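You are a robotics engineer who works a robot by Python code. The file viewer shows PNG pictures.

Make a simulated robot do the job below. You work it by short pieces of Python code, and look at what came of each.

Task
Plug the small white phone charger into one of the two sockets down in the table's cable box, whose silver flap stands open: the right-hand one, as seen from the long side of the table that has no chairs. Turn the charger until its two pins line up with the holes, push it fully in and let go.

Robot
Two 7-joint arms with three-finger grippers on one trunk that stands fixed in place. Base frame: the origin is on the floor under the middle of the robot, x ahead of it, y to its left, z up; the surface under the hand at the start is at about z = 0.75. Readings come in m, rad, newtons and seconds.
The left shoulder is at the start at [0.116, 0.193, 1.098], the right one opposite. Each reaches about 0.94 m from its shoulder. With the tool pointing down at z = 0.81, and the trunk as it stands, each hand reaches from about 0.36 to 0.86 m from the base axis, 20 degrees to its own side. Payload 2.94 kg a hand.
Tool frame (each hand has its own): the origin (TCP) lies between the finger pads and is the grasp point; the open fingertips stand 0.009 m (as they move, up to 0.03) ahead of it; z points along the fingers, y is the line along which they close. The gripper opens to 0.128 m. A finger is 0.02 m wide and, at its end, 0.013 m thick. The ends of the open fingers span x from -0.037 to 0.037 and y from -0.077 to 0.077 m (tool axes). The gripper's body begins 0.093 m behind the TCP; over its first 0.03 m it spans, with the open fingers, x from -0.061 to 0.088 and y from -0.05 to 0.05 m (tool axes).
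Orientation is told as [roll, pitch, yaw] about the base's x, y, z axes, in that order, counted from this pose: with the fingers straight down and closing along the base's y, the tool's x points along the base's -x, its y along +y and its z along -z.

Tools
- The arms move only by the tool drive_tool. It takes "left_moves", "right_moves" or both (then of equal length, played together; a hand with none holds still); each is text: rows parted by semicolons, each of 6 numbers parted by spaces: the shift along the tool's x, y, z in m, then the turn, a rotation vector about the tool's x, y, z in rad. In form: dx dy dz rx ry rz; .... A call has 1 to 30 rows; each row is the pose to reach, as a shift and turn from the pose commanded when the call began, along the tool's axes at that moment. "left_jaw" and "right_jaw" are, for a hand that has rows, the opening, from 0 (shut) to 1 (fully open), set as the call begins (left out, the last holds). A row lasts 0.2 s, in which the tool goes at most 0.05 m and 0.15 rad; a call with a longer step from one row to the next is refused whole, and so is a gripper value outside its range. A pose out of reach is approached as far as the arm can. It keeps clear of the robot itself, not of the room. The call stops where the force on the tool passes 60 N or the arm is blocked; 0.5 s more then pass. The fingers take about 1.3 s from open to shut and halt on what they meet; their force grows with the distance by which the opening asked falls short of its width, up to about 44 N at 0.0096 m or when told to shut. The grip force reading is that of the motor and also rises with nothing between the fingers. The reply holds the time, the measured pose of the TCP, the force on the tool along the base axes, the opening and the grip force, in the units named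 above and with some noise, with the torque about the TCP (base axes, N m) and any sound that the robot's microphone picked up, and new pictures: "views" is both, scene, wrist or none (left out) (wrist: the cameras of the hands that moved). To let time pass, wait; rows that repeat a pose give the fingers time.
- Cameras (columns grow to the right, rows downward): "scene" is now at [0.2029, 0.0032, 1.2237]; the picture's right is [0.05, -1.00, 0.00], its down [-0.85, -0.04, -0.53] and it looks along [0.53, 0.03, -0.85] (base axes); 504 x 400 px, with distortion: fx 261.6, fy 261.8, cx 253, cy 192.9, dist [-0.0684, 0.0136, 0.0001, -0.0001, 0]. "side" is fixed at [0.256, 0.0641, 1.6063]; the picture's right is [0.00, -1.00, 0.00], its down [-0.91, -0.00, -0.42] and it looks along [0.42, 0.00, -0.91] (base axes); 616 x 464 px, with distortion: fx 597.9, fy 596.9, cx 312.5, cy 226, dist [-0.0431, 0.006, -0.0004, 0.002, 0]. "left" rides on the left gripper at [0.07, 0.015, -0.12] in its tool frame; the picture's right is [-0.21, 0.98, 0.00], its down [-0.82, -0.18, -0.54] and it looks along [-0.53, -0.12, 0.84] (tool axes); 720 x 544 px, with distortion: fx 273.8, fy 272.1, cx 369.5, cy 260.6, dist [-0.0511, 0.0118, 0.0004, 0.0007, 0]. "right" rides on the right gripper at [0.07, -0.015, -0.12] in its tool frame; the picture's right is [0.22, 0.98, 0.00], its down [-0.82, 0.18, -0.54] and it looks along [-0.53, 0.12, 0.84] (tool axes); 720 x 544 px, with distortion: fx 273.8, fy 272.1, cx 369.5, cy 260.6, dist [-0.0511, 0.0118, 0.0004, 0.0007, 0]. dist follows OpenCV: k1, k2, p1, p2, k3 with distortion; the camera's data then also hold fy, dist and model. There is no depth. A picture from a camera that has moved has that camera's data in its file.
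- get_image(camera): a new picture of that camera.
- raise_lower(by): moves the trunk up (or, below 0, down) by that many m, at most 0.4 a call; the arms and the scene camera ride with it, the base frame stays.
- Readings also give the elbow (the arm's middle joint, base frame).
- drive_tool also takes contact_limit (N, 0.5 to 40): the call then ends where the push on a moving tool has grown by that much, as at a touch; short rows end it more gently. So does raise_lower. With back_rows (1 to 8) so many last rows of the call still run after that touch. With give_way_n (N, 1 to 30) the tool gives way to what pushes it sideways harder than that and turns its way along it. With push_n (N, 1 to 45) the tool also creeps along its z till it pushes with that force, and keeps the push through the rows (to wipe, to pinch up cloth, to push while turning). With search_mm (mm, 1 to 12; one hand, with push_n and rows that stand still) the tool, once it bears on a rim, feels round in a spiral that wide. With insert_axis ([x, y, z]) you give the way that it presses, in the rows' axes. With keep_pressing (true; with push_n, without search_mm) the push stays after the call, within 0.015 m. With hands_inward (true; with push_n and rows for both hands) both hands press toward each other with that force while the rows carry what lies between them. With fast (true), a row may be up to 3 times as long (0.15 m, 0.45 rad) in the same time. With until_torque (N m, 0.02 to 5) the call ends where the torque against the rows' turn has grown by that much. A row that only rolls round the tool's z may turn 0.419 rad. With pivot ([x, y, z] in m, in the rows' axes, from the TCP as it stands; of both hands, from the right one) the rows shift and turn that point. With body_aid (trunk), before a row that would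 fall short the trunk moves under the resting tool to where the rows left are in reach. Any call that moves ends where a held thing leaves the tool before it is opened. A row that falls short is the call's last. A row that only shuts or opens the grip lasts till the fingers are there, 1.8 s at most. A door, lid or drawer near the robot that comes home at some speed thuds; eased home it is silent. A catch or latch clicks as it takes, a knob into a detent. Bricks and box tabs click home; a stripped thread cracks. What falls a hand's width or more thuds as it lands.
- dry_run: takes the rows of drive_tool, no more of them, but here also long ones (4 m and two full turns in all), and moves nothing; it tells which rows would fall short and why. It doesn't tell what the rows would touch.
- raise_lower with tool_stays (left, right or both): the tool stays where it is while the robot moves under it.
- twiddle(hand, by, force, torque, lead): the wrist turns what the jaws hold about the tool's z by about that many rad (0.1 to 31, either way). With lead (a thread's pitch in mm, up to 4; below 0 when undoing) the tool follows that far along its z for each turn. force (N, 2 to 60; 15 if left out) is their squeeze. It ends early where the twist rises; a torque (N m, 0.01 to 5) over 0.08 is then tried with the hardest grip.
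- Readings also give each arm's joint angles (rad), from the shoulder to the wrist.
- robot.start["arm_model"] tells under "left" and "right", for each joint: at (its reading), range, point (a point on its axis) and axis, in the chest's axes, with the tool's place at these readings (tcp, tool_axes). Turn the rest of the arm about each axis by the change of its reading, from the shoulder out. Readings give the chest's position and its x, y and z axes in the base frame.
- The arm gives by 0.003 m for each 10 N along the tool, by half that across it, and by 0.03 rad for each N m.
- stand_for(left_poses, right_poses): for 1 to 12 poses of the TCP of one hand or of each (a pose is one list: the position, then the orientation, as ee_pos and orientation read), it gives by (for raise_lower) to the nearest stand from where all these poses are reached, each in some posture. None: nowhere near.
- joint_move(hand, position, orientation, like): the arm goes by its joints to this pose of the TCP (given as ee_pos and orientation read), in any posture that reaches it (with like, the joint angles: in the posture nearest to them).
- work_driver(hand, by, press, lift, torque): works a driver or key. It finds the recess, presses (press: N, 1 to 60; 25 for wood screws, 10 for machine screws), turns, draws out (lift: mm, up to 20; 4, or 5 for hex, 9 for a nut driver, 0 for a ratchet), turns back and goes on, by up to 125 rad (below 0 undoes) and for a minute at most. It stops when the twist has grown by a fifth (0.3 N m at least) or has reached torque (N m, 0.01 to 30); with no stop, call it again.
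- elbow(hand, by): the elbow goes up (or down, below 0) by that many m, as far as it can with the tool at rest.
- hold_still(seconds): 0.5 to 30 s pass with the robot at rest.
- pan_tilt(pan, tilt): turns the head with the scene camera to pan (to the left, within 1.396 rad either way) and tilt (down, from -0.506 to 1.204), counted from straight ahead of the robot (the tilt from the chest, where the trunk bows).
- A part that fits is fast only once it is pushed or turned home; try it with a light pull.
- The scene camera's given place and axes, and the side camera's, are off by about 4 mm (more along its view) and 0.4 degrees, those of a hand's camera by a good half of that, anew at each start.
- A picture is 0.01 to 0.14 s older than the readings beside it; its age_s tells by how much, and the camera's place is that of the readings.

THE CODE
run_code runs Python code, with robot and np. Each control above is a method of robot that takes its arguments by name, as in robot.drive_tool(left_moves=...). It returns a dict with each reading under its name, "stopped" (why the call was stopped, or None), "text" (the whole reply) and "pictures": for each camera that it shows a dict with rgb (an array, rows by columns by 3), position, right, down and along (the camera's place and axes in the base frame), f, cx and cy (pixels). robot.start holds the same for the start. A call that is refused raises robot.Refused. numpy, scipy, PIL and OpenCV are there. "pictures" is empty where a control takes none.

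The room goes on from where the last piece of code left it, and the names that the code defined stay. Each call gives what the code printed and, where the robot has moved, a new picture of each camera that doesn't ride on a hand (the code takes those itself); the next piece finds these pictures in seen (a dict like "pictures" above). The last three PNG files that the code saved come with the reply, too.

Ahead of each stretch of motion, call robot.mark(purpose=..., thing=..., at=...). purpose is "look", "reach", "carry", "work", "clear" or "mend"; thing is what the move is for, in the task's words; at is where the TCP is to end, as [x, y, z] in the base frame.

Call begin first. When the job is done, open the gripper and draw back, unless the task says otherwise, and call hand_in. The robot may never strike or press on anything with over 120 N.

Request:
begin()

```text
The code runs in /workdir/runs/start0.
t: 0.0
left_ee_pos: [0.5452, 0.3285, 1.006]
left_orientation: [0.001, 0.001, -0.001]
left_wrist_force: [-0.6, -1.0, -0.9]
left_moment: [0.01, 0.0, 0.02]
left_gripper_width: 0.1281
left_grasp_force: 0.0
left_joint angles: [1.422, 1.484, -0.337, 1.843, 1.669, -2.0, 0.737]
left_elbow: [0.2978, 0.5099, 1.1025]
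right_ee_pos: [0.5241, -0.1766, 1.0595]
right_orientation: [0.0, -0.001, -0.002]
right_wrist_force: [0.4, -0.3, 0.2]
right_moment: [0.0, -0.02, 0.0]
right_gripper_width: 0.128
right_grasp_force: 0.0
right_joint angles: [1.922, 1.295, -0.709, 1.948, -1.302, 2.011, -1.96]
right_elbow: [0.3822, -0.4416, 1.1475]
trunk travel left (down, up): [-0.31, 0.237]
chest position: [0.0716, 0.0001, 1.1072]
chest axes: [[0.8284, -0.0002, -0.5602], [0.0002, 1.0, 0.0], [0.5602, -0.0001, 0.8284]]
head pan, tilt: [0.047, 1.014]
at 0 s; pictures: scene, side
```

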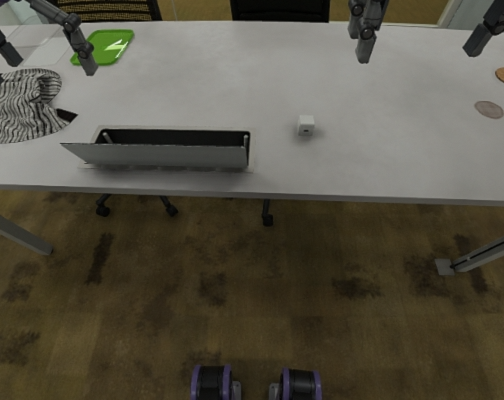

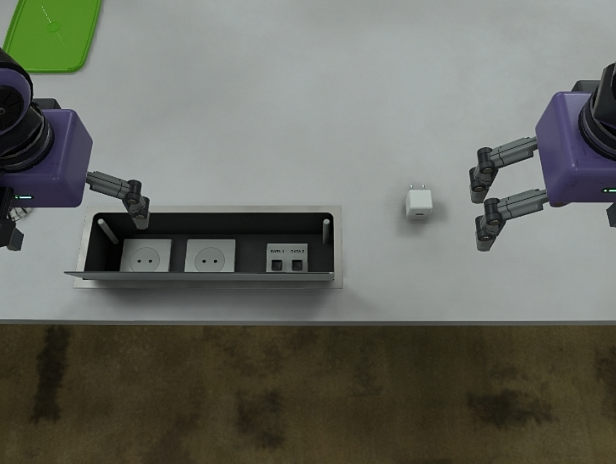

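```python
import numpy as np, cv2
from PIL import Image
print(robot.start.keys())
print(robot.start['text'])
print(robot.start['arm_model'])
pics={}
for c in ['side','scene','left','right']:
    r=robot.get_image(camera=c)
    p=r['pictures'][c]; pics[c]=p
    print(c,{k:v for k,v in p.items() if k!='rgb'})
def crop(p,x0,y0,x1,y1,s,name):
    im=Image.fromarray(p['rgb'][y0:y1,x0:x1]).resize(((x1-x0)*s,(y1-y0)*s),Image.BICUBIC); im.save(name)
crop(pics['side'],50,180,360,310,4,'a.png')
crop(pics['side'],390,170,450,235,12,'b.png')
Image.fromarray(np.hstack([pics['left']['rgb'],pics['right']['rgb']])).save('c.png')
```

```text
dict_keys(['stopped', 'text', 't', 'left_ee_pos', 'left_orientation', 'left_wrist_force', 'left_moment', 'left_gripper_width', 'left_grasp_force', 'left_joint angles', 'left_elbow', 'right_ee_pos', 'right_orientation', 'right_wrist_force', 'right_moment', 'right_gripper_width', 'right_grasp_force', 'right_joint angles', 'right_elbow', 'trunk travel left (down, up)', 'chest position', 'chest axes', 'head pan, tilt', 'pictures', 'arm_model'])
t: 0.0
left_ee_pos: [0.5452, 0.3285, 1.006]
left_orientation: [0.001, 0.001, -0.001]
left_wrist_force: [-0.6, -1.0, -0.9]
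left_moment: [0.01, 0.0, 0.02]
left_gripper_width: 0.1281
left_grasp_force: 0.0
left_joint angles: [1.422, 1.484, -0.337, 1.843, 1.669, -2.0, 0.737]
left_elbow: [0.2978, 0.5099, 1.1025]
right_ee_pos: [0.5241, -0.1766, 1.0595]
right_orientation: [0.0, -0.001, -0.002]
right_wrist_force: [0.4, -0.3, 0.2]
right_moment: [0.0, -0.02, 0.0]
right_gripper_width: 0.128
right_grasp_force: 0.0
right_joint angles: [1.922, 1.295, -0.709, 1.948, -1.302, 2.011, -1.96]
right_elbow: [0.3822, -0.4416, 1.1475]
trunk travel left (down, up): [-0.31, 0.237]
chest position: [0.0716, 0.0001, 1.1072]
chest axes: [[0.8284, -0.0002, -0.5602], [0.0002, 1.0, 0.0], [0.5602, -0.0001, 0.8284]]
head pan, tilt: [0.047, 1.014]
{'left': {'at': [1.42227, 1.48301, -0.33685, 1.84359, 1.66819, -1.99997, 0.73618], 'range': [[-1.15192, 2.96706], [-0.40143, 2.56563], [-2.56563, 2.56563], [0.03491, 2.51327], [-2.86234, 2.86234], [-2.00713, 2.00713], [-3.00197, 3.00197]], 'point': [[0.02, 0.1256, 0.0], [0.0413, 0.1931, 0.0176], [0.0822, 0.2915, 0.0416], [0.1913, 0.5091, 0.1231], [0.2412, 0.4674, 0.2142], [0.3155, 0.328, 0.3792], [0.3463, 0.3279, 0.3337]], 'axis': [[0.0, -0.9553, -0.2955], [0.1479, -0.2923, 0.9448], [-0.374, -0.9009, -0.2201], [0.8153, -0.2062, -0.5412], [-0.3251, 0.6104, -0.7223], [-0.5562, -0.7411, -0.376], [-0.5601, 0.0001, 0.8284]], 'slides': [False, False, False, False, False, False, False], 'tcp': [0.4488, 0.3279, 0.1821], 'tool_axes': [[-0.8284, -0.0001, -0.5601], [-0.0001, 1.0, -0.0002], [0.5601, -0.0001, -0.8284]]}, 'right': {'at': [1.92126, 1.29521, -0.70878, 1.94814, -1.30149, 2.00992, -1.95931], 'range': [[-1.15192, 2.96706], [-0.40143, 2.56563], [-2.56563, 2.56563], [0.03491, 2.51327], [-2.86234, 2.86234], [-2.00713, 2.00713], [-3.00197, 3.00197]], 'point': [[0.02, -0.1256, 0.0], [0.0403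, -0.19, 0.0277], [0.0961, -0.2715, 0.0742], [0.2342, -0.4427, 0.2065], [0.2569, -0.3675, 0.2863], [0.2675, -0.1763, 0.4108], [0.2983, -0.1762, 0.3653]], 'axis': [[0.0, -0.9553, 0.2955], [0.3434, -0.2775, -0.8973], [0.5112, -0.7462, 0.4264], [-0.8216, -0.2787, 0.4972], [0.0461, 0.837, 0.5453], [-0.7662, 0.3799, -0.5183], [0.5605, 0.0007, -0.8282]], 'slides': [False, False, False, False, False, False, False], 'tcp': [0.4009, -0.1761, 0.2137], 'tool_axes': [[-0.8282, 0.0012, -0.5605], [0.0006, 1.0, 0.0012], [0.5605, 0.0007, -0.8282]]}}
side {'position': array([0.256 , 0.0641, 1.6063]), 'right': array([ 8.e-04, -1.e+00,  0.e+00]), 'down': array([-9.068e-01, -8.000e-04, -4.217e-01]), 'along': array([ 4.217e-01,  4.000e-04, -9.068e-01]), 'f': 597.9, 'cx': 312.5, 'cy': 226.0, 'fy': 596.9, 'dist': array([-0.0431,  0.006 , -0.0004,  0.002 ,  0.    ]), 'model': 'radial', 'age_s': 0.027}
scene {'position': array([0.2029, 0.0032, 1.2237]), 'right': array([ 0.0472, -0.9989,  0.    ]), 'down': array([-0.8476, -0.04  , -0.5291]), 'along': array([ 0.5285,  0.025 , -0.8486]), 'f': 261.6, 'cx': 253.0, 'cy': 192.9, 'fy': 261.8, 'dist': array([-0.0684,  0.0136,  0.0001, -0.0001,  0.    ]), 'model': 'radial', 'age_s': 0.031}
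left {'position': array([0.4759, 0.3422, 1.1254]), 'right': array([ 2.138e-01,  9.769e-01, -1.000e-04]), 'down': array([ 0.8211, -0.1796,  0.5417]), 'along': array([ 0.5292, -0.116 , -0.8406]), 'f': 273.8, 'cx': 369.5, 'cy': 260.6, 'fy': 272.1, 'dist': array([-0.0511,  0.0118,  0.0004,  0.0007,  0.    ]), 'model': 'radial', 'age_s': 0.028}
right {'position': array([ 0.4535, -0.1911,  1.1797]), 'right': array([-0.2133,  0.977 ,  0.    ]), 'down': array([0.8216, 0.1793, 0.5412]), 'along': array([ 0.5287,  0.1154, -0.8409]), 'f': 273.8, 'cx': 369.5, 'cy': 260.6, 'fy': 272.1, 'dist': array([-0.0511,  0.0118,  0.0004,  0.0007,  0.    ]), 'model': 'radial', 'age_s': 0.046}
at 0 s; pictures: a.png, b.png, c.png
```

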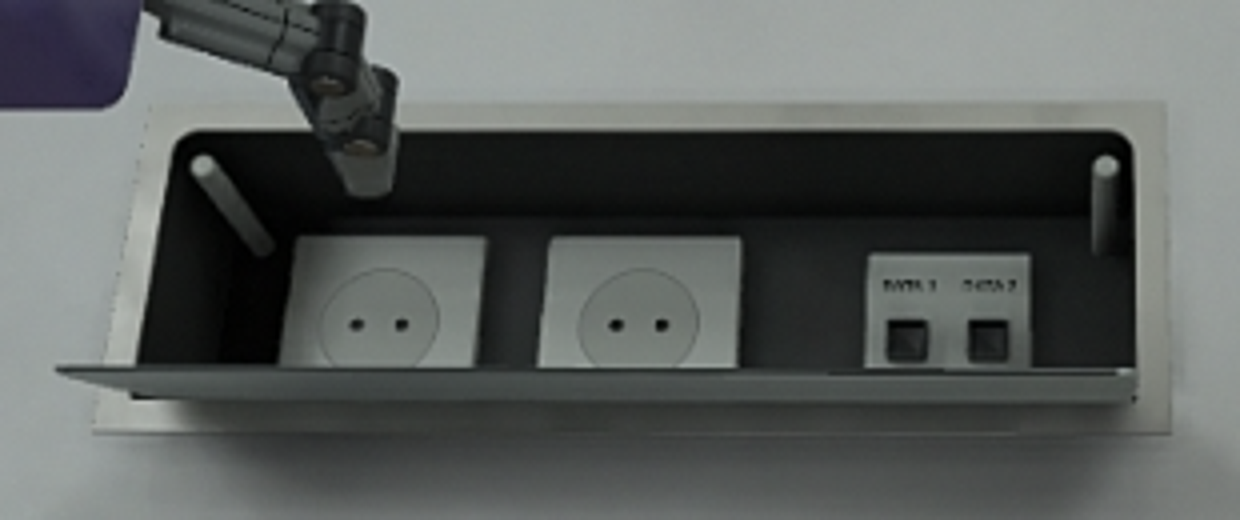

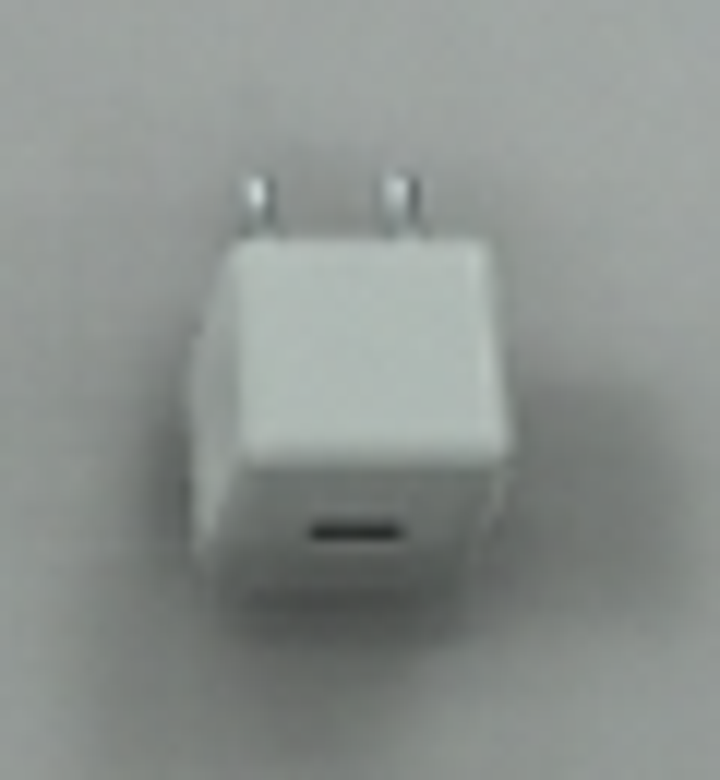

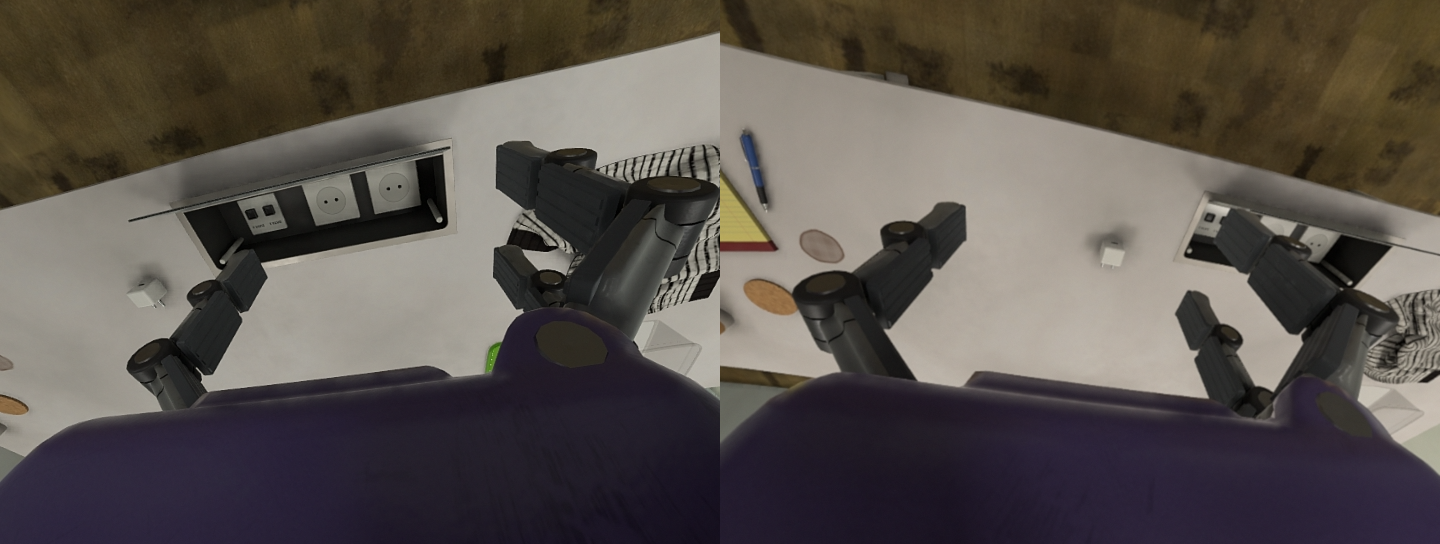

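```python
crop(pics['left'],110,120,480,330,4,'a.png')
crop(pics['right'],360,180,680,300,5,'b.png')
crop(pics['scene'],40,100,340,200,5,'c.png')
```

```text
at 0 s; pictures: a.png, b.png, c.png
```

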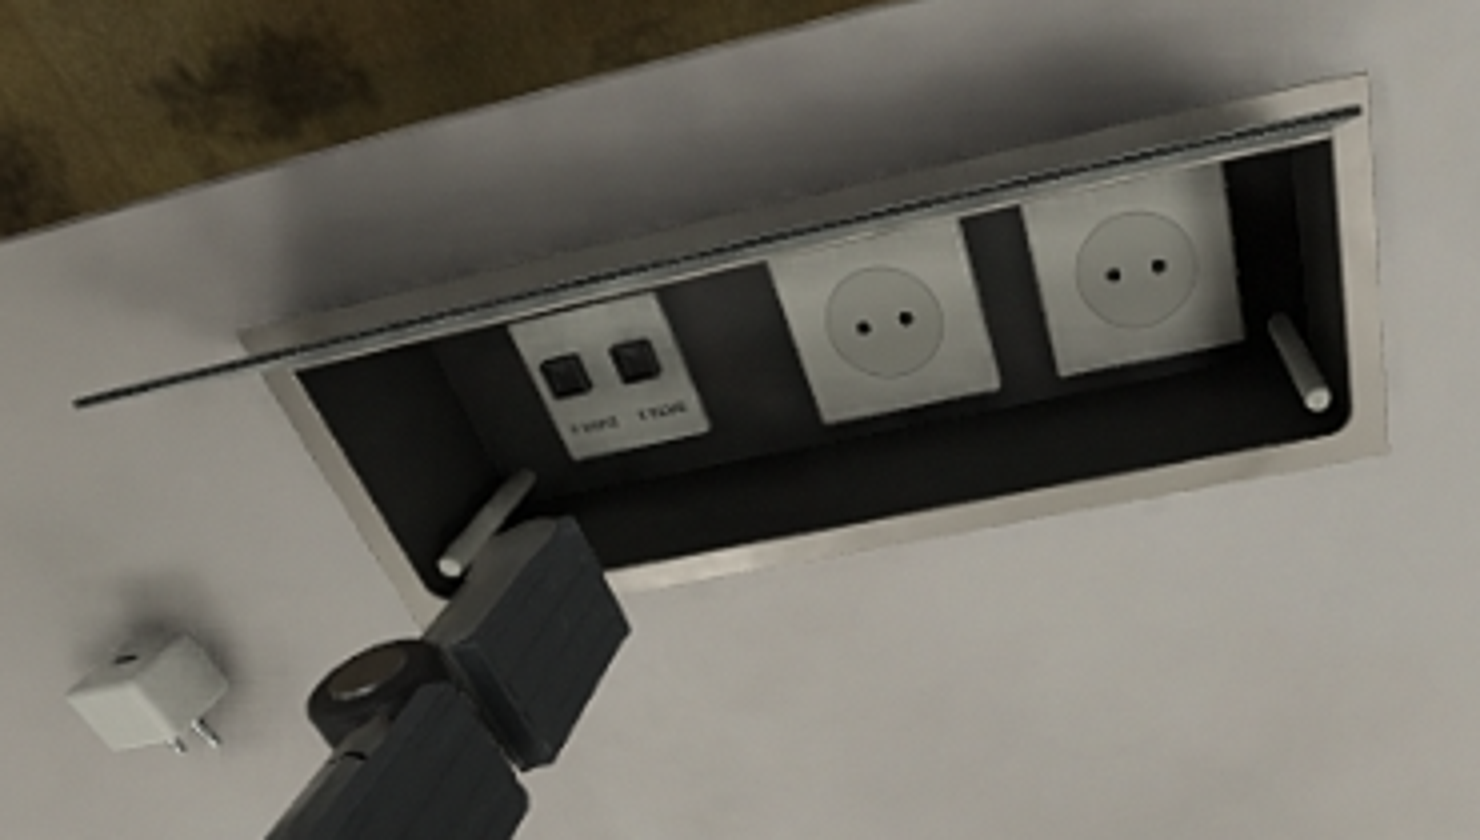

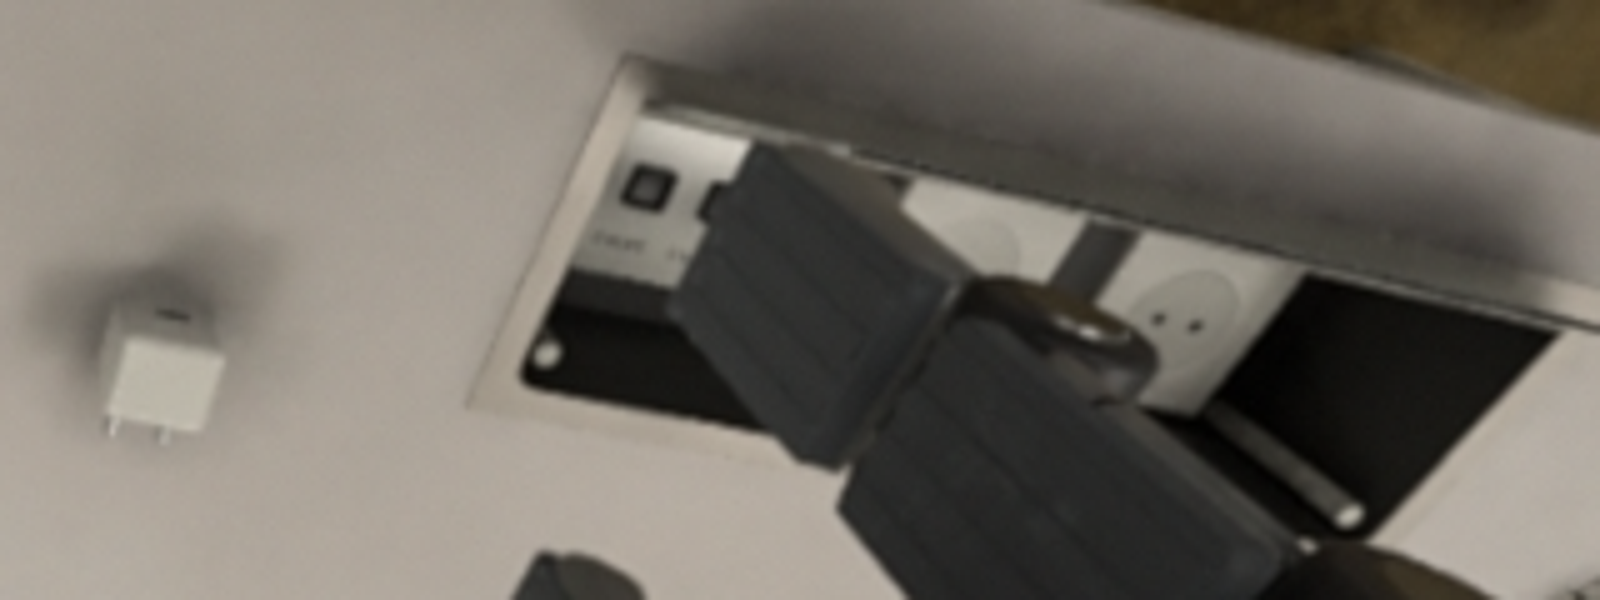

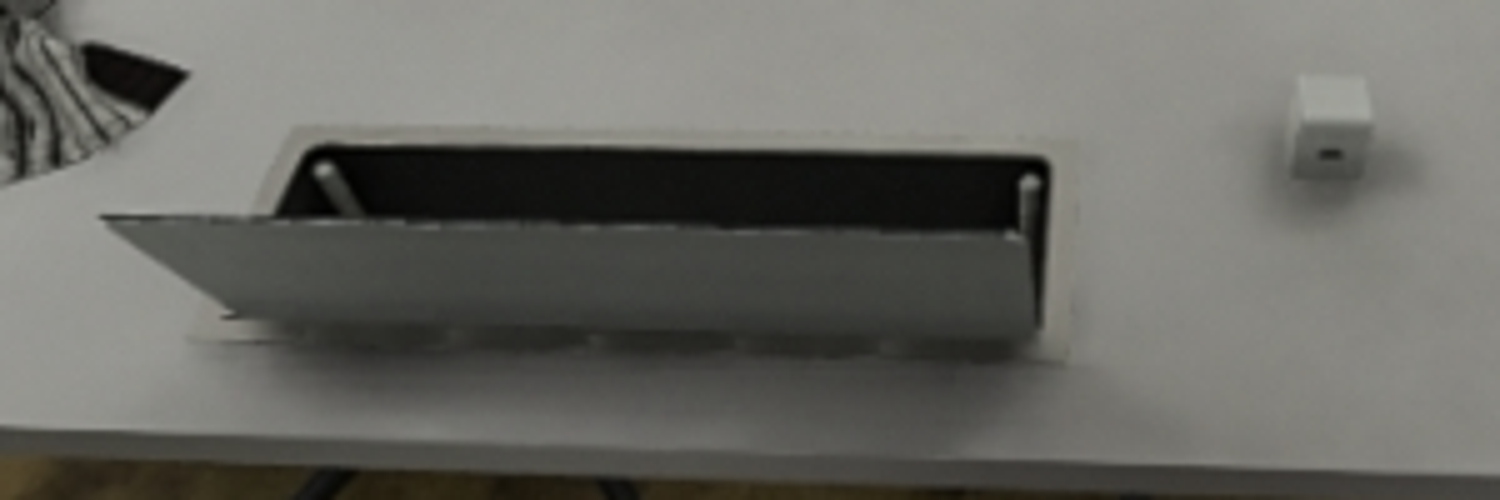

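```python
def Kd(p): return np.array([[p['f'],0,p['cx']],[0,p['fy'],p['cy']],[0,0,1.]]), np.array(p['dist'],float)
def Rc(p):
    M=np.stack([p['right'],p['down'],p['along']],1).astype(float)
    u,s,vt=np.linalg.svd(M); return u@vt
def ray(p,uv):
    K,d=Kd(p)
    x=cv2.undistortPointsIter(np.array([[uv]],float),K,d,None,None,(cv2.TERM_CRITERIA_COUNT|cv2.TERM_CRITERIA_EPS,100,1e-10))[0,0]
    v=Rc(p)@np.array([x[0],x[1],1]); return np.array(p['position'],float),v/np.linalg.norm(v)
def proj(p,P):
    K,d=Kd(p); P=np.atleast_2d(P).astype(float)
    Q=(P-p['position'])@Rc(p)
    return cv2.projectPoints(Q,np.zeros(3),np.zeros(3),K,d)[0][:,0]
def onz(p,uv,z):
    o,v=ray(p,uv); return o+v*(z-o[2])/v[2]
def tri(obs):
    A=np.zeros((3,3));b=np.zeros(3)
    for p,uv in obs:
        o,v=ray(p,uv);M=np.eye(3)-np.outer(v,v);A+=M;b+=M@o
    P=np.linalg.solve(A,b)
    return P,[np.round(proj(p,P)[0]-uv,1) for p,uv in obs]
np.set_printoptions(precision=4,suppress=True,linewidth=150)
P0=pics.copy()
S=lambda X,Y:(P0['side'],np.array([50+X/4-.5,180+Y/4-.5]))
S2=lambda X,Y:(P0['side'],np.array([390+X/12-.5,170+Y/12-.5]))
L=lambda X,Y:(P0['left'],np.array([110+X/4-.5,120+Y/4-.5]))
Rr=lambda X,Y:(P0['right'],np.array([360+X/5-.5,180+Y/5-.5]))
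C=lambda X,Y:(P0['scene'],np.array([40+X/5-.5,100+Y/5-.5]))
feat={
'Rs_hole_r':[S(662,325),L(863,328)],
'Rs_hole_l':[S(616,325),L(906,318)],
'Ls_hole_r':[S(402,324),L(1114,275),Rr(1158,318)],
'Ls_hole_l':[S(357,324),L(1159,266),Rr(1195,326)],
'post_r':[S(1106,165),L(449,568),Rr(547,353),C(1031,182)],
'post_l':[S(202,164),L(1318,402),Rr(1349,516),C(323,170)],
'frame_far_l':[S(150,103),L(1390,452),C(294,126)],
'frame_far_r':[S(1167,102),Rr(467,406),C(1077,140)],
'frame_near_l':[S(93,433),L(1367,72),C(188,341)],
'frame_near_r':[S(1172,434),L(238,331),Rr(627,56),C(1068,361)],
'flap_top_l':[S(56,368),L(1360,110),C(100,216)],
'flap_top_r':[S(1135,371),L(75,404),C(1026,235)],
'plate_far_r':[S(741,237),L(825,424)],
'plate_far_l':[S(552,238),L(1000,387)],
'data2':[S(988,340),L(567,376),Rr(650,188)],
'ch_top_near_l':[S2(243,460),L(137,680),Rr(224,354),C(1298,122)],
'ch_top_near_r':[S2(512,455),L(68,697),Rr(125,338),C(1373,122)],
'ch_top_far_l':[S2(235,243),L(178,735),Rr(205,431),C(1298,76)],
'ch_top_far_r':[S2(490,240),L(113,751),Rr(106,415),C(1366,76)],
'ch_usb':[S2(356,531),L(126,659),Rr(173,315),C(1330,154)],
'pin_l':[S2(256,175),L(217,746),Rr(163,444)],
'pin_r':[S2(400,175),L(184,752),Rr(111,436)],
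}
for k,o in feat.items(): print(k,*tri(o))
```

```text
Rs_hole_r [0.6274 0.2294 0.6665] [array([-0.1,  0.3]), array([0. , 0.3])]
Rs_hole_l [0.6274 0.249  0.6661] [array([-0.1,  0.4]), array([0. , 0.4])]
Ls_hole_r [0.6258 0.3403 0.671 ] [array([-0.9,  0.3]), array([-0.6,  0.3]), array([-0.3,  0.1])]
Ls_hole_l [0.6258 0.3595 0.6711] [array([-1. ,  0.3]), array([-0.7,  0.2]), array([-0.4,  0.1])]
post_r [0.6659 0.0438 0.7443] [array([-0.6,  0.1]), array([-0.6,  1. ]), array([-0.2,  0.4]), array([-0.2,  0.8])]
post_l [0.6659 0.4086 0.7439] [array([-1.3,  0.4]), array([ 0.1, -0.4]), array([0.4, 0.1]), array([ 1.2, -0.3])]
frame_far_l [0.6897 0.4316 0.751 ] [array([-1.6,  0.4]), array([-0.6,  0. ]), array([ 0.7, -0.2])]
frame_far_r [0.6894 0.0197 0.7534] [array([-0.7,  0.2]), array([0.2, 0.4]), array([0.7, 0.2])]
frame_near_l [0.5503 0.4323 0.7483] [array([-1.6,  0.3]), array([-0.6, -0.4]), array([ 0.9, -0.3])]
frame_near_r [0.5514 0.0206 0.7495] [array([-1. , -0.1]), array([-1.,  2.]), array([-0.5, -0.4]), array([-0.5,  1.1])]
flap_top_l [0.5389 0.4064 0.8477] [array([-1.7,  0.7]), array([-0.5, -0.5]), array([ 1.2, -0.5])]
flap_top_r [0.5424 0.0364 0.8412] [array([-0.2, -0.1]), array([-1. ,  2.5]), array([-0.6,  1.5])]
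plate_far_r [0.6686 0.1982 0.6658] [array([-0. ,  0.3]), array([0. , 0.2])]
plate_far_l [0.6701 0.2809 0.6608] [array([-0. ,  0.3]), array([0. , 0.3])]
data2 [0.6188 0.0926 0.6707] [array([-0.8,  0.6]), array([-0.3,  0.6]), array([-0.4, -0.1])]
ch_top_near_l [ 0.6694 -0.0841  0.785 ] [array([-0.6, -0.3]), array([-0.9,  1.9]), array([0.1, 0.2]), array([-0.1,  1.6])]
ch_top_near_r [ 0.6699 -0.1186  0.7864] [array([-0.5, -0.5]), array([-1.2,  1.6]), array([-0.1,  0.2]), array([-0.4,  1.6])]
ch_top_far_l [ 0.6988 -0.084   0.7878] [array([-1. ,  0.1]), array([-1.2,  2.3]), array([-0.7, -0.1]), array([-0.6,  1.4])]
ch_top_far_r [ 0.6999 -0.1178  0.788 ] [array([-0.6, -0.3]), array([-1. ,  1.8]), array([-0.1,  0.2]), array([-0.3,  1.6])]
ch_usb [ 0.6672 -0.1014  0.7683] [array([-0.4, -0.1]), array([-0.8,  1.6]), array([-0.1,  0.1]), array([-0.3,  1.3])]
pin_l [ 0.7194 -0.0916  0.7675] [array([-0.7,  0.5]), array([-0.1,  0.9]), array([-0.4, -0.5])]
pin_r [ 0.7203 -0.1109  0.7664] [array([-0.8,  0.4]), array([-0.1,  1. ]), array([-0.4, -0.7])]
at 0 s; pictures: none, as the robot has not moved
```

```python
crop(pics['right'],50,180,720,440,2,'a.png')
crop(pics['side'],456,50,616,270,5,'b.png')
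crop(pics['left'],460,110,720,380,4,'c.png')
```

```text
at 0 s; pictures: a.png, b.png, c.png
```

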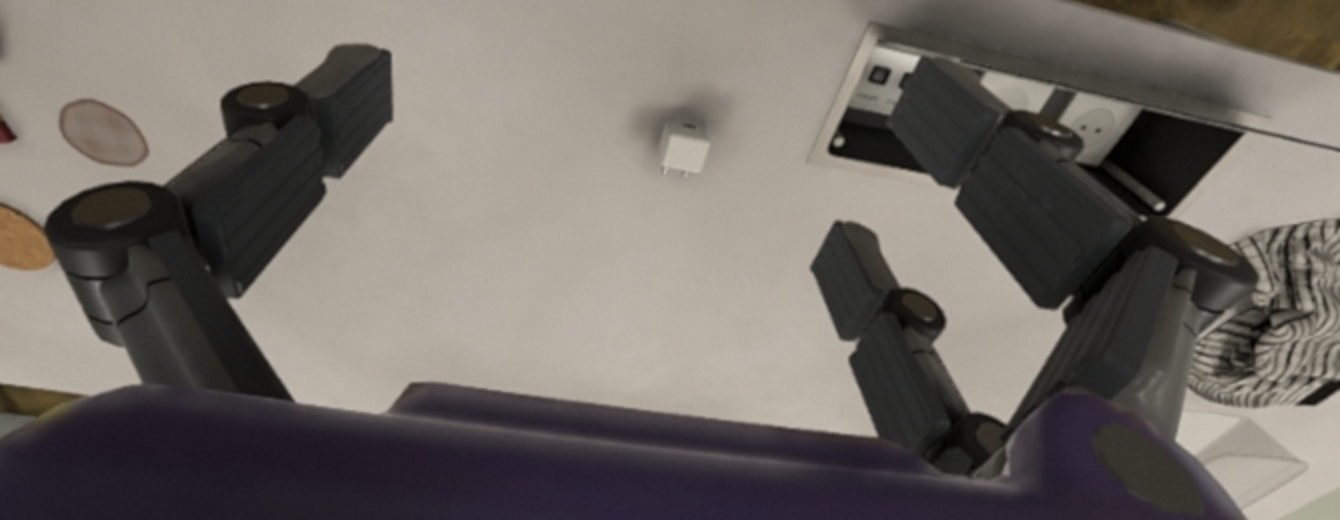

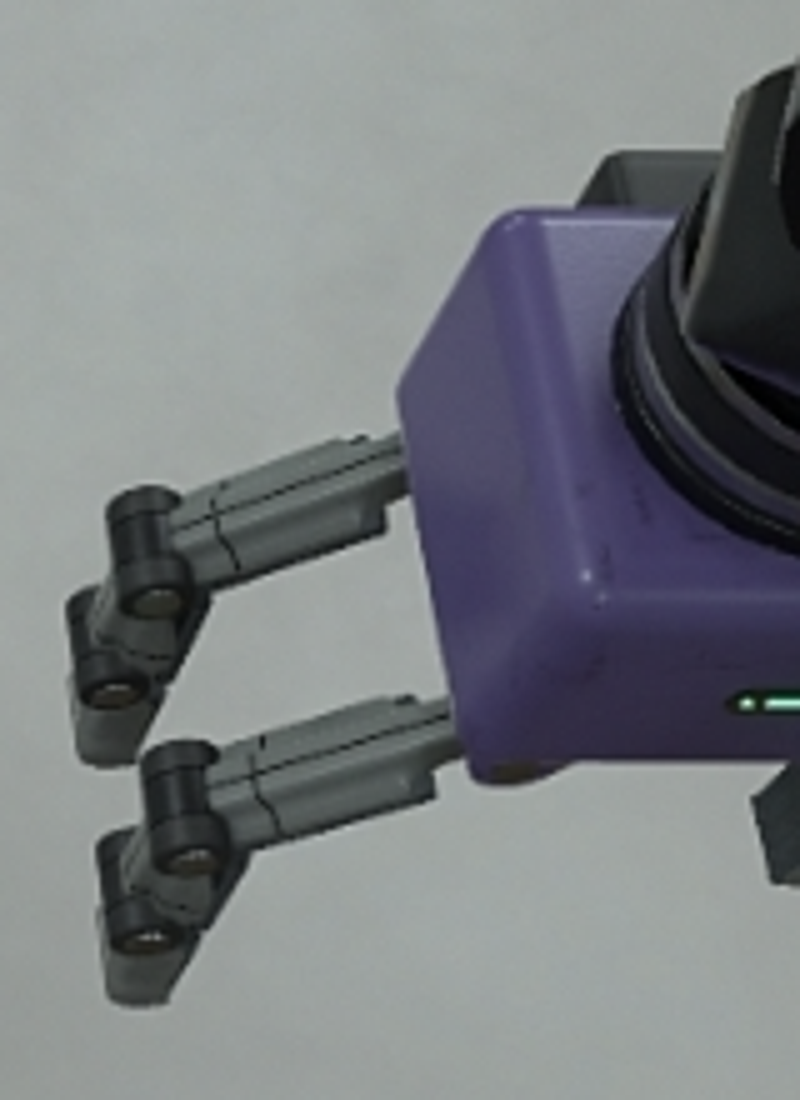

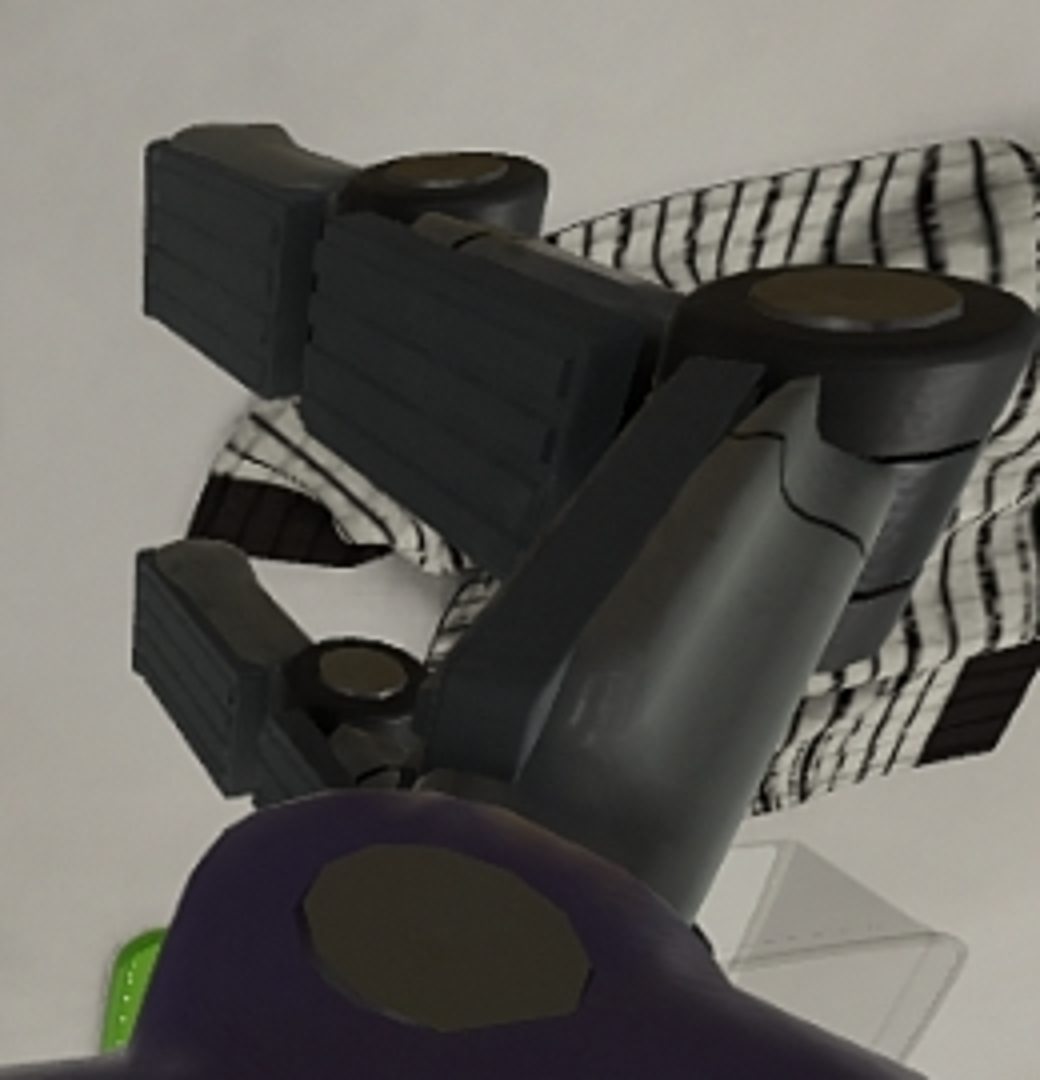

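```python
from scipy.spatial.transform import Rotation as Rot
R0=np.diag([-1.,1,-1])
def Rtool(o): return Rot.from_euler('xyz',o).as_matrix()@R0
def ori(R): return Rot.from_matrix(R@R0.T).as_euler('xyz')
def intool(p,pos,R):
    q=dict(p); q['position']=R.T@(p['position']-pos)
    for k in ['right','down','along']: q[k]=R.T@p[k]
    return q
st=robot.start
pl,Rl=np.array(st['left_ee_pos']),Rtool(st['left_orientation'])
pr,Rrr=np.array(st['right_ee_pos']),Rtool(st['right_orientation'])
cl=intool(P0['left'],pl,Rl); cr=intool(P0['right'],pr,Rrr); cs=intool(P0['side'],pr,Rrr)
print(cl['position'],cr['position'])
A=lambda X,Y:(cr,np.array([50+X/2-.5,180+Y/2-.5]))
B=lambda X,Y:(cs,np.array([456+X/5-.5,50+Y/5-.5]))
D=lambda X,Y:(cl,np.array([460+X/4-.5,110+Y/4-.5]))
D2=lambda X,Y:(cl,np.array([110+X/4-.5,120+Y/4-.5]))
f={'f1_tip_out':[A(922,58),D(148,146)],
'f1_tip_in':[A(888,122),D(145,313)],
'f1_padbase_in':[A(945,186),D(268,396)],
'f2_tip_in':[A(836,222),D(136,553)],
'f2_tip_out':[A(811,266),D(134,667)],
'f1_j3':[A(1045,125),D(442,168),B(145,937)],
'f2_j3':[A(916,307),D(362,672),B(114,692)],
'f1_j2':[A(1200,243),D(856,297),B(190,860)],
'f2_j2':[A(990,437),B(157,600)],
'f1_j1':[A(1148,470),D(445,935)],
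'th_tip_a':[A(389,51),D2(573,517)],
'th_tip_b':[A(392,119),D2(630,628)],
'th_padbase_b':[A(338,177),D2(548,765)],
'th_j3':[A(262,96),D2(368,676)],
'th_j2':[A(111,206),(cl,np.array([147,352]))],
}
for k,o in f.items(): print(k,*tri(o))
```

```text
[ 0.0694  0.0138 -0.1193] [ 0.0705 -0.0146 -0.1203]
f1_tip_out [0.038  0.0609 0.0008] [array([ 0.2, -0.5]), array([0. , 0.6])]
f1_tip_in [0.0196 0.0614 0.0017] [array([ 0., -0.]), array([0., 0.])]
f1_padbase_in [ 0.0221  0.06   -0.0298] [array([ 0.4, -1.2]), array([0.1, 1.5])]
f2_tip_in [-0.0128  0.0608  0.0008] [array([ 0.2, -0.9]), array([0.1, 1. ])]
f2_tip_out [-0.0328  0.062   0.0032] [array([ 0. , -0.1]), array([0. , 0.1])]
f1_j3 [ 0.0375  0.0762 -0.0249] [array([-1., -1.]), array([2.2, 2.1]), array([0.2, 0.5])]
f2_j3 [-0.0165  0.0762 -0.0248] [array([ 0. , -1.3]), array([0.5, 1.5]), array([0., 0.])]
f1_j2 [ 0.0376  0.0775 -0.0607] [array([-1.5, -1.9]), array([3.2, 1.8]), array([0.1, 0.1])]
f2_j2 [-0.0169  0.0769 -0.0601] [array([-0.1,  0.2]), array([-0. ,  0.1])]
f1_j1 [ 0.0394  0.0313 -0.0991] [array([-0.8, -6.4]), array([2.3, 7.7])]
th_tip_a [ 0.0085 -0.0658  0.0101] [array([ 0.2, -1.1]), array([0.2, 1. ])]
th_tip_b [-0.0096 -0.0643  0.0075] [array([ 0.3, -1.3]), array([0.1, 1.2])]
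th_padbase_b [-0.0091 -0.0654 -0.0213] [array([ 0.4, -1.2]), array([0.1, 1.1])]
th_j3 [ 0.0097 -0.078  -0.0235] [array([ 0.4, -1.4]), array([0.1, 1.2])]
th_j2 [ 0.0107 -0.0779 -0.0605] [array([ 1.4, -2.9]), array([-0.3,  2.6])]
at 0 s; pictures: none, as the robot has not moved
```

```python
for X,Y in [(640,131),(300,131),(1000,131)]: print('far edge',onz(*S(X,Y),0.751))
for X,Y in [(700,549),(1000,492),(1300,438)]: print('far edge L',onz(*L(X,Y),0.751))
print('table edge',onz(P0['side'],(400,321),0.75))
cmd={'left':(pl.copy(),R0.copy()),'right':(pr.copy(),R0.copy())}
def rows_for(hand,poses):
    p0,Rb=cmd[hand]
    return '; '.join(' '.join('%.5f'%v for v in np.r_[Rb.T@(np.asarray(p)-p0),Rot.from_matrix(Rb.T@R).as_rotvec()]) for p,R in poses)
def unit(v): v=np.array(v,float); return v/np.linalg.norm(v)
def handover(H,zR,zL):
    zR=unit(zR); zL=unit(np.array(zL)-np.dot(zL,zR)*zR)
    a=zL;c=-zR;b=np.cross(c,a)
    RR=np.stack([-a,b,-c],1); RL=np.stack([-b,-c,a],1)
    return (np.array(H)-0.022*zR,RR),(np.array(H)-0.020*a,RL)
Rins=Rtool([0,0,np.pi/2]); Rins2=Rtool([0,0,-np.pi/2])
for H,zR,zL in [([0.66,0.03,0.89],[0,.707,-.707],[0,-.707,-.707]),([0.66,0.03,0.89],[0.3,.707,-.64],[0.3,-.707,-.64])]:
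  hr,hl=handover(H,zR,zL)
  for Ri in [Rins,Rins2]:
    pre=(hl[0]-0.07*hl[1][:,2],hl[1]); back=(hr[0]-0.1*hr[1][:,2],hr[1])
    Rp=[([0.684,-0.101,0.85],R0),([0.684,-0.101,0.79],R0),([0.684,-0.101,0.85],R0),hr,hr,back,back,back]
    Lp=[cmd['left']]*3+[pre,hl,hl,([0.627,0.239,0.86],Ri),([0.627,0.239,0.705],Ri)]
    r=robot.dry_run(left_moves=rows_for('left',Lp),right_moves=rows_for('right',Rp))
    print(r['text'],'\n')
```

```text
far edge [0.6779 0.2291 0.751 ]
far edge [0.6778 0.3661 0.751 ]
far edge [0.678  0.0852 0.751 ]
far edge L [0.6748 0.1575 0.751 ]
far edge L [0.6752 0.2825 0.751 ]
far edge L [0.6766 0.3992 0.751 ]
table edge [ 0.4997 -0.0645  0.75  ]
every row is in reach 

every row is in reach 

every row is in reach 

every row is in reach
at 0 s; pictures: scene, side
```

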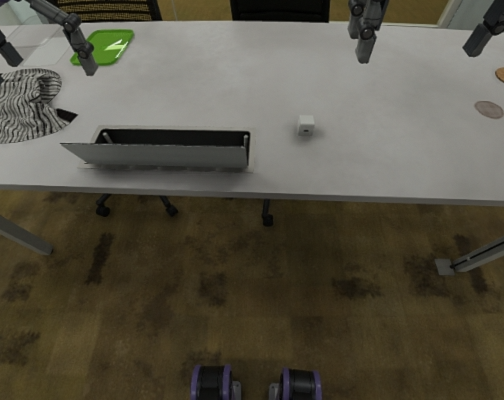

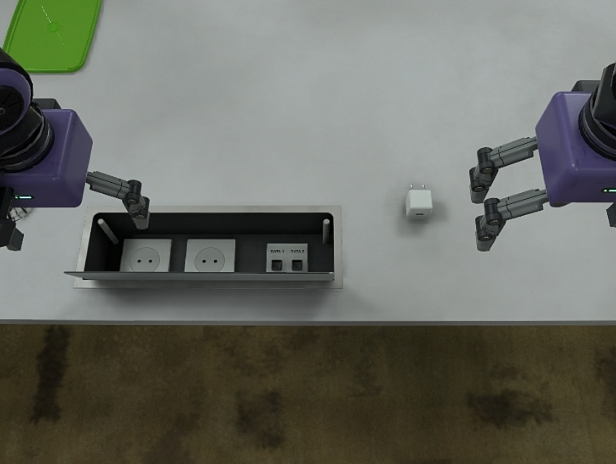

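```python
from scipy.spatial.transform import Slerp
from scipy.interpolate import CubicSpline
def path(hand,wps,n=None,vmax=0.04,wmax=0.13):
    pts=[cmd[hand]]+[(np.array(p,float),R) for p,R in wps]
    d=[0]
    for a,b in zip(pts[:-1],pts[1:]):
        d.append(d[-1]+max(np.linalg.norm(b[0]-a[0])/vmax,Rot.from_matrix(a[1].T@b[1]).magnitude()/wmax,1e-3))
    d=np.array(d)
    if n is None: n=int(min(30,max(2,np.ceil(d[-1]*1.25)+1)))
    t=(np.arange(n)+.5)/n; w=np.minimum(1,np.minimum(t,1-t)/0.2); s=np.cumsum(w)/w.sum()*d[-1]; s=np.clip(s,0,d[-1])
    sp=CubicSpline(d,np.array([p for p,R in pts]),bc_type='natural')
    sl=Slerp(d,Rot.from_matrix([R for p,R in pts]))
    return [(sp(x),sl(x).as_matrix()) for x in s]
last={}
def go(left=None,right=None,**kw):
    global last
    a={}
    if left: a['left_moves']=rows_for('left',left)
    if right: a['right_moves']=rows_for('right',right)
    r=robot.drive_tool(**a,**kw); last=r
    for h,ps in (('left',left),('right',right)):
        if ps:
            if r['stopped'] or 'push_n' in kw or 'give_way_n' in kw: cmd[h]=(np.array(r[h+'_ee_pos']),Rtool(r[h+'_orientation']))
            else: cmd[h]=(np.array(ps[-1][0],float),ps[-1][1])
    print(r['text']); return r
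def snap(cams=('left','right','side','scene')):
    return {c:robot.get_image(camera=c)['pictures'][c] for c in cams}
Rg=Rtool([0,0,0.015])
tgt=[0.684,-0.101,0.85]
robot.mark(purpose='reach',thing='phone charger',at=[0.684,-0.101,0.79])
r=go(right=path('right',[(tgt,Rg)]),right_jaw=0.43)
P1=snap(); r1=r
crop(P1['right'],180,130,600,430,3,'a.png')
crop(P1['scene'],250,50,370,160,7,'b.png')
crop(P1['left'],40,230,220,380,5,'c.png')
```

```text
t: 2.4
left_ee_pos: [0.5452, 0.3284, 1.0061]
left_orientation: [0.001, 0.001, -0.001]
left_wrist_force: [0.8, 0.7, -0.3]
left_moment: [0.0, 0.0, 0.05]
left_gripper_width: 0.1281
left_grasp_force: 0.0
left_joint angles: [1.426, 1.484, -0.337, 1.843, 1.669, -2.002, 0.737]
left_elbow: [0.301, 0.5089, 1.1012]
right_ee_pos: [0.6843, -0.1012, 0.85]
right_orientation: [-0.002, 0.001, 0.011]
right_wrist_force: [-0.1, 0.7, -0.3]
right_moment: [0.01, 0.01, 0.0]
right_gripper_width: 0.0554
right_grasp_force: 0.1
right_joint angles: [1.885, 0.937, -1.134, 1.422, -1.665, 1.616, -2.257]
right_elbow: [0.4505, -0.344, 1.0747]
right joints allow a turn about the tool's z of: [5.236, -0.698]
trunk travel left (down, up): [-0.31, 0.237]
chest position: [0.0707, -0.0005, 1.1065]
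chest axes: [[0.828, 0.0, -0.5608], [0.0, 1.0, 0.0001], [0.5608, -0.0001, 0.828]]
head pan, tilt: [0.047, 1.014]
at 2 s; pictures: scene, side, a.png, b.png, c.png
```

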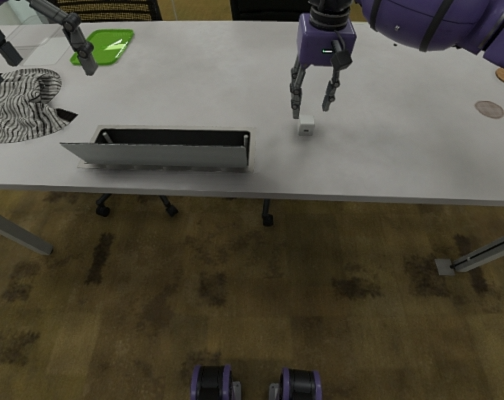

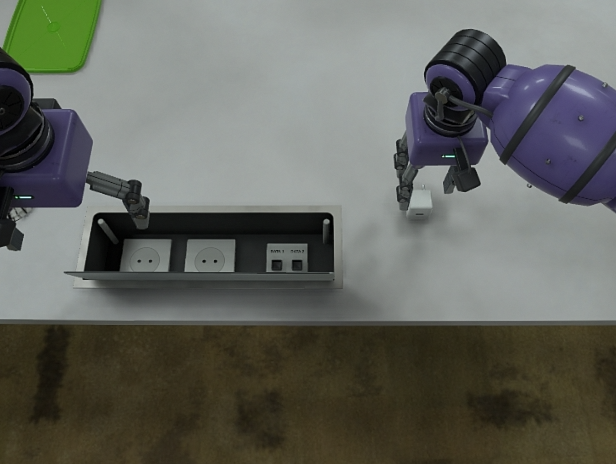

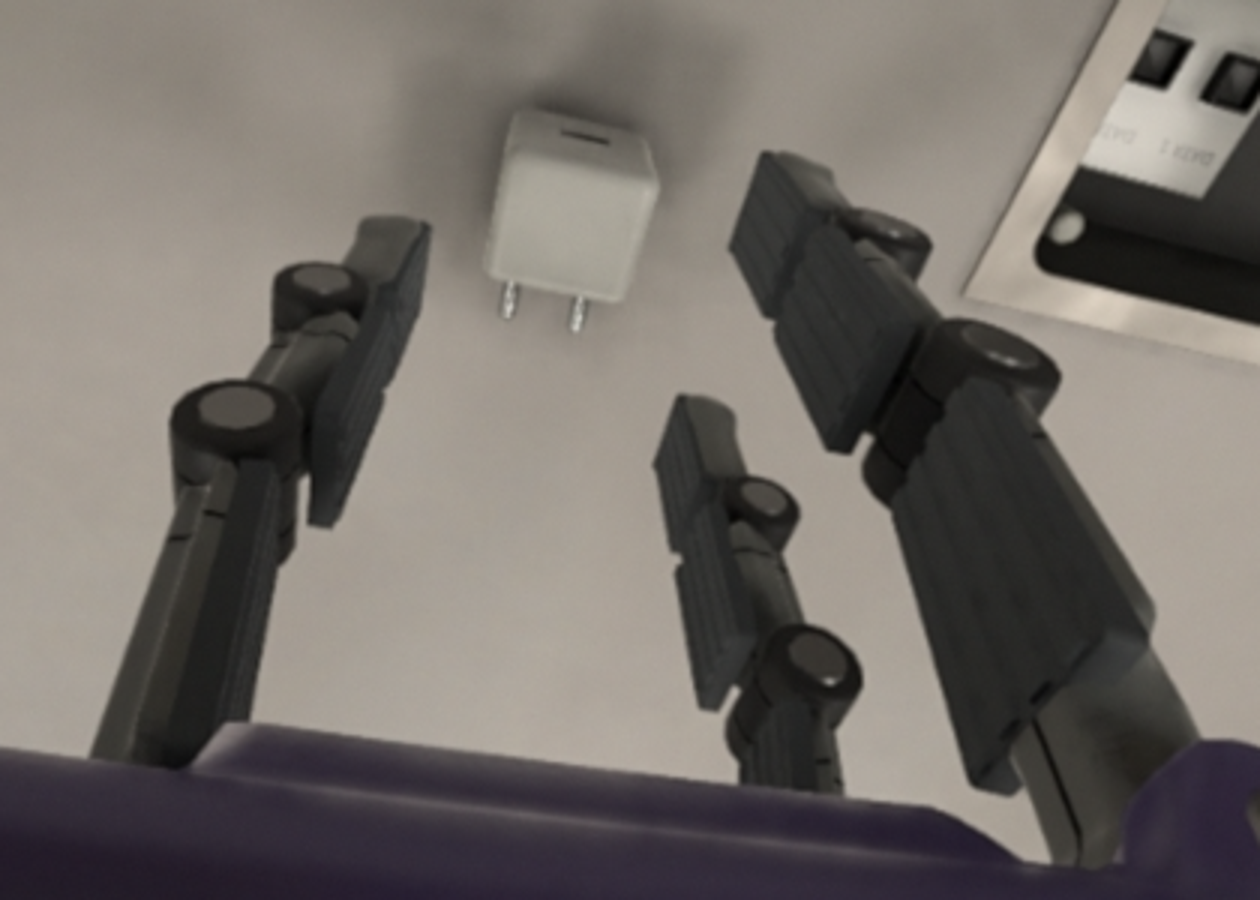

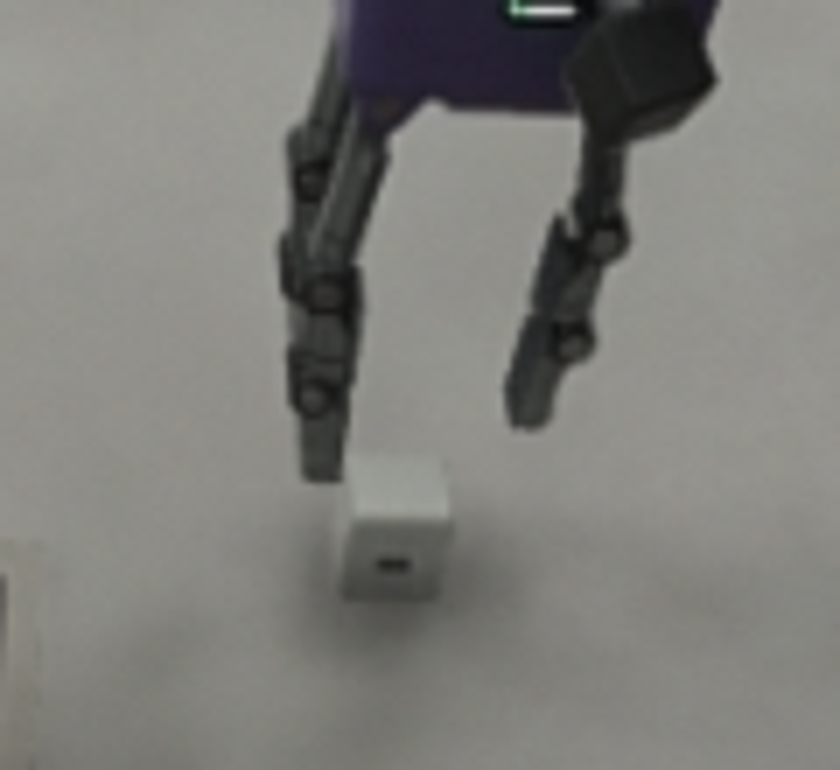

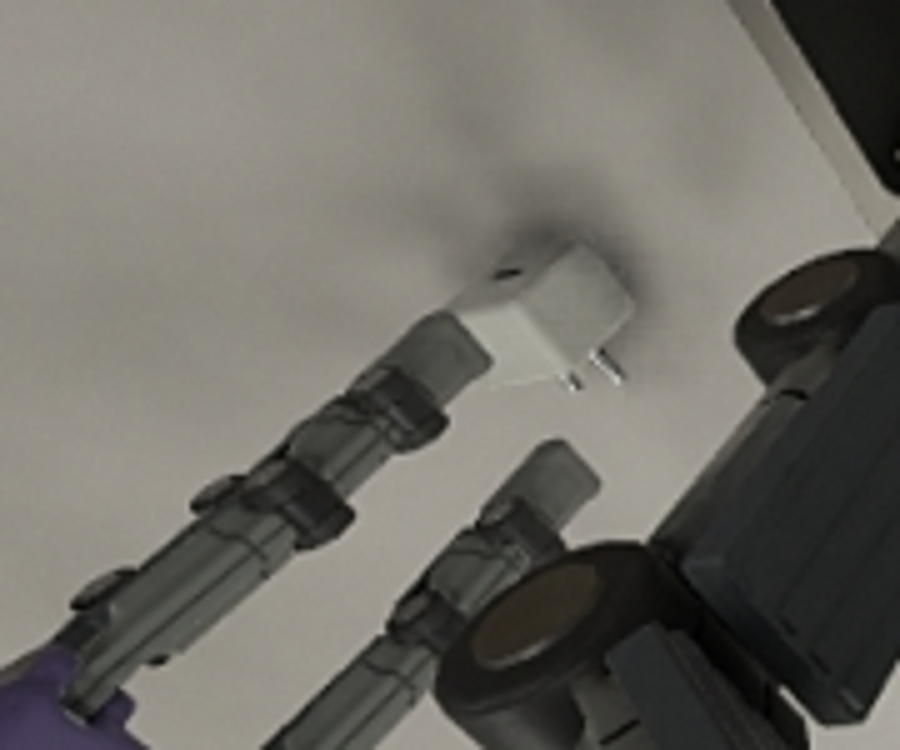

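```python
def onplane(p,uv,ax,val):
    o,v=ray(p,uv); return o+v*(val-o[ax])/v[ax]
def pose(r,h): return np.array(r[h+'_ee_pos']),Rtool(r[h+'_orientation'])
c1=intool(P1['right'],*pose(r1,'right'))
u=lambda X,Y:np.array([180+X/3-.5,130+Y/3-.5])
for n,X,Y,y in [('f1o',764,153,.0277),('f1i',729,246,.0277),('f2i',679,396,.0277),('f2o',654,463,.0277),('tha',430,224,-.0277),('thb',420,310,-.0277)]:
    print(n,onplane(c1,u(X,Y),1,y),onplane(c1,u(X,Y),2,0.029))
for n,X,Y in [('a',508,152),('b',659,183),('c',622,302),('d',486,275)]:
    print(n,onz(P1['right'],u(X,Y),0.786))
print(tri([(P1['right'],u(585,137))]+feat['ch_usb']))
print(tri([(P1['right'],u(575,334))]+feat['pin_l']))
print(tri([(P1['right'],u(506,320))]+feat['pin_r']))
crop(P1['right'],325,155,415,250,10,'a.png')
crop(P0['left'],115,265,180,320,14,'b.png')
```

```text
f1o [0.0363 0.0277 0.023 ] [0.0349 0.0295 0.029 ]
f1i [0.0175 0.0277 0.0247] [0.016 0.029 0.029]
f2i [-0.0164  0.0277  0.0232] [-0.0198  0.0294  0.029 ]
f2o [-0.0354  0.0277  0.0243] [-0.0388  0.0291  0.029 ]
tha [ 0.0119 -0.0277  0.0194] [ 0.0079 -0.0286  0.029 ]
thb [-0.0081 -0.0277  0.0236] [-0.011  -0.0282  0.029 ]
a [ 0.67   -0.1182  0.786 ]
b [ 0.6692 -0.083   0.786 ]
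c [ 0.7008 -0.0833  0.786 ]
d [ 0.7012 -0.1177  0.786 ]
(array([ 0.6671, -0.1012,  0.7685]), [array([-0.7, -0.4]), array([-0.5, -0.1]), array([-0.7,  1.6]), array([0. , 0.2]), array([-0.4,  1.2])])
(array([ 0.7198, -0.0912,  0.768 ]), [array([-0.5, -2.3]), array([-0.9,  0.1]), array([0. , 1.2]), array([-0.2, -0.1])])
(array([ 0.7207, -0.1106,  0.7668]), [array([-0.4, -2. ]), array([-1.,  0.]), array([-0. ,  1.2]), array([-0.3, -0.4])])
at 2 s; pictures: a.png, b.png
```

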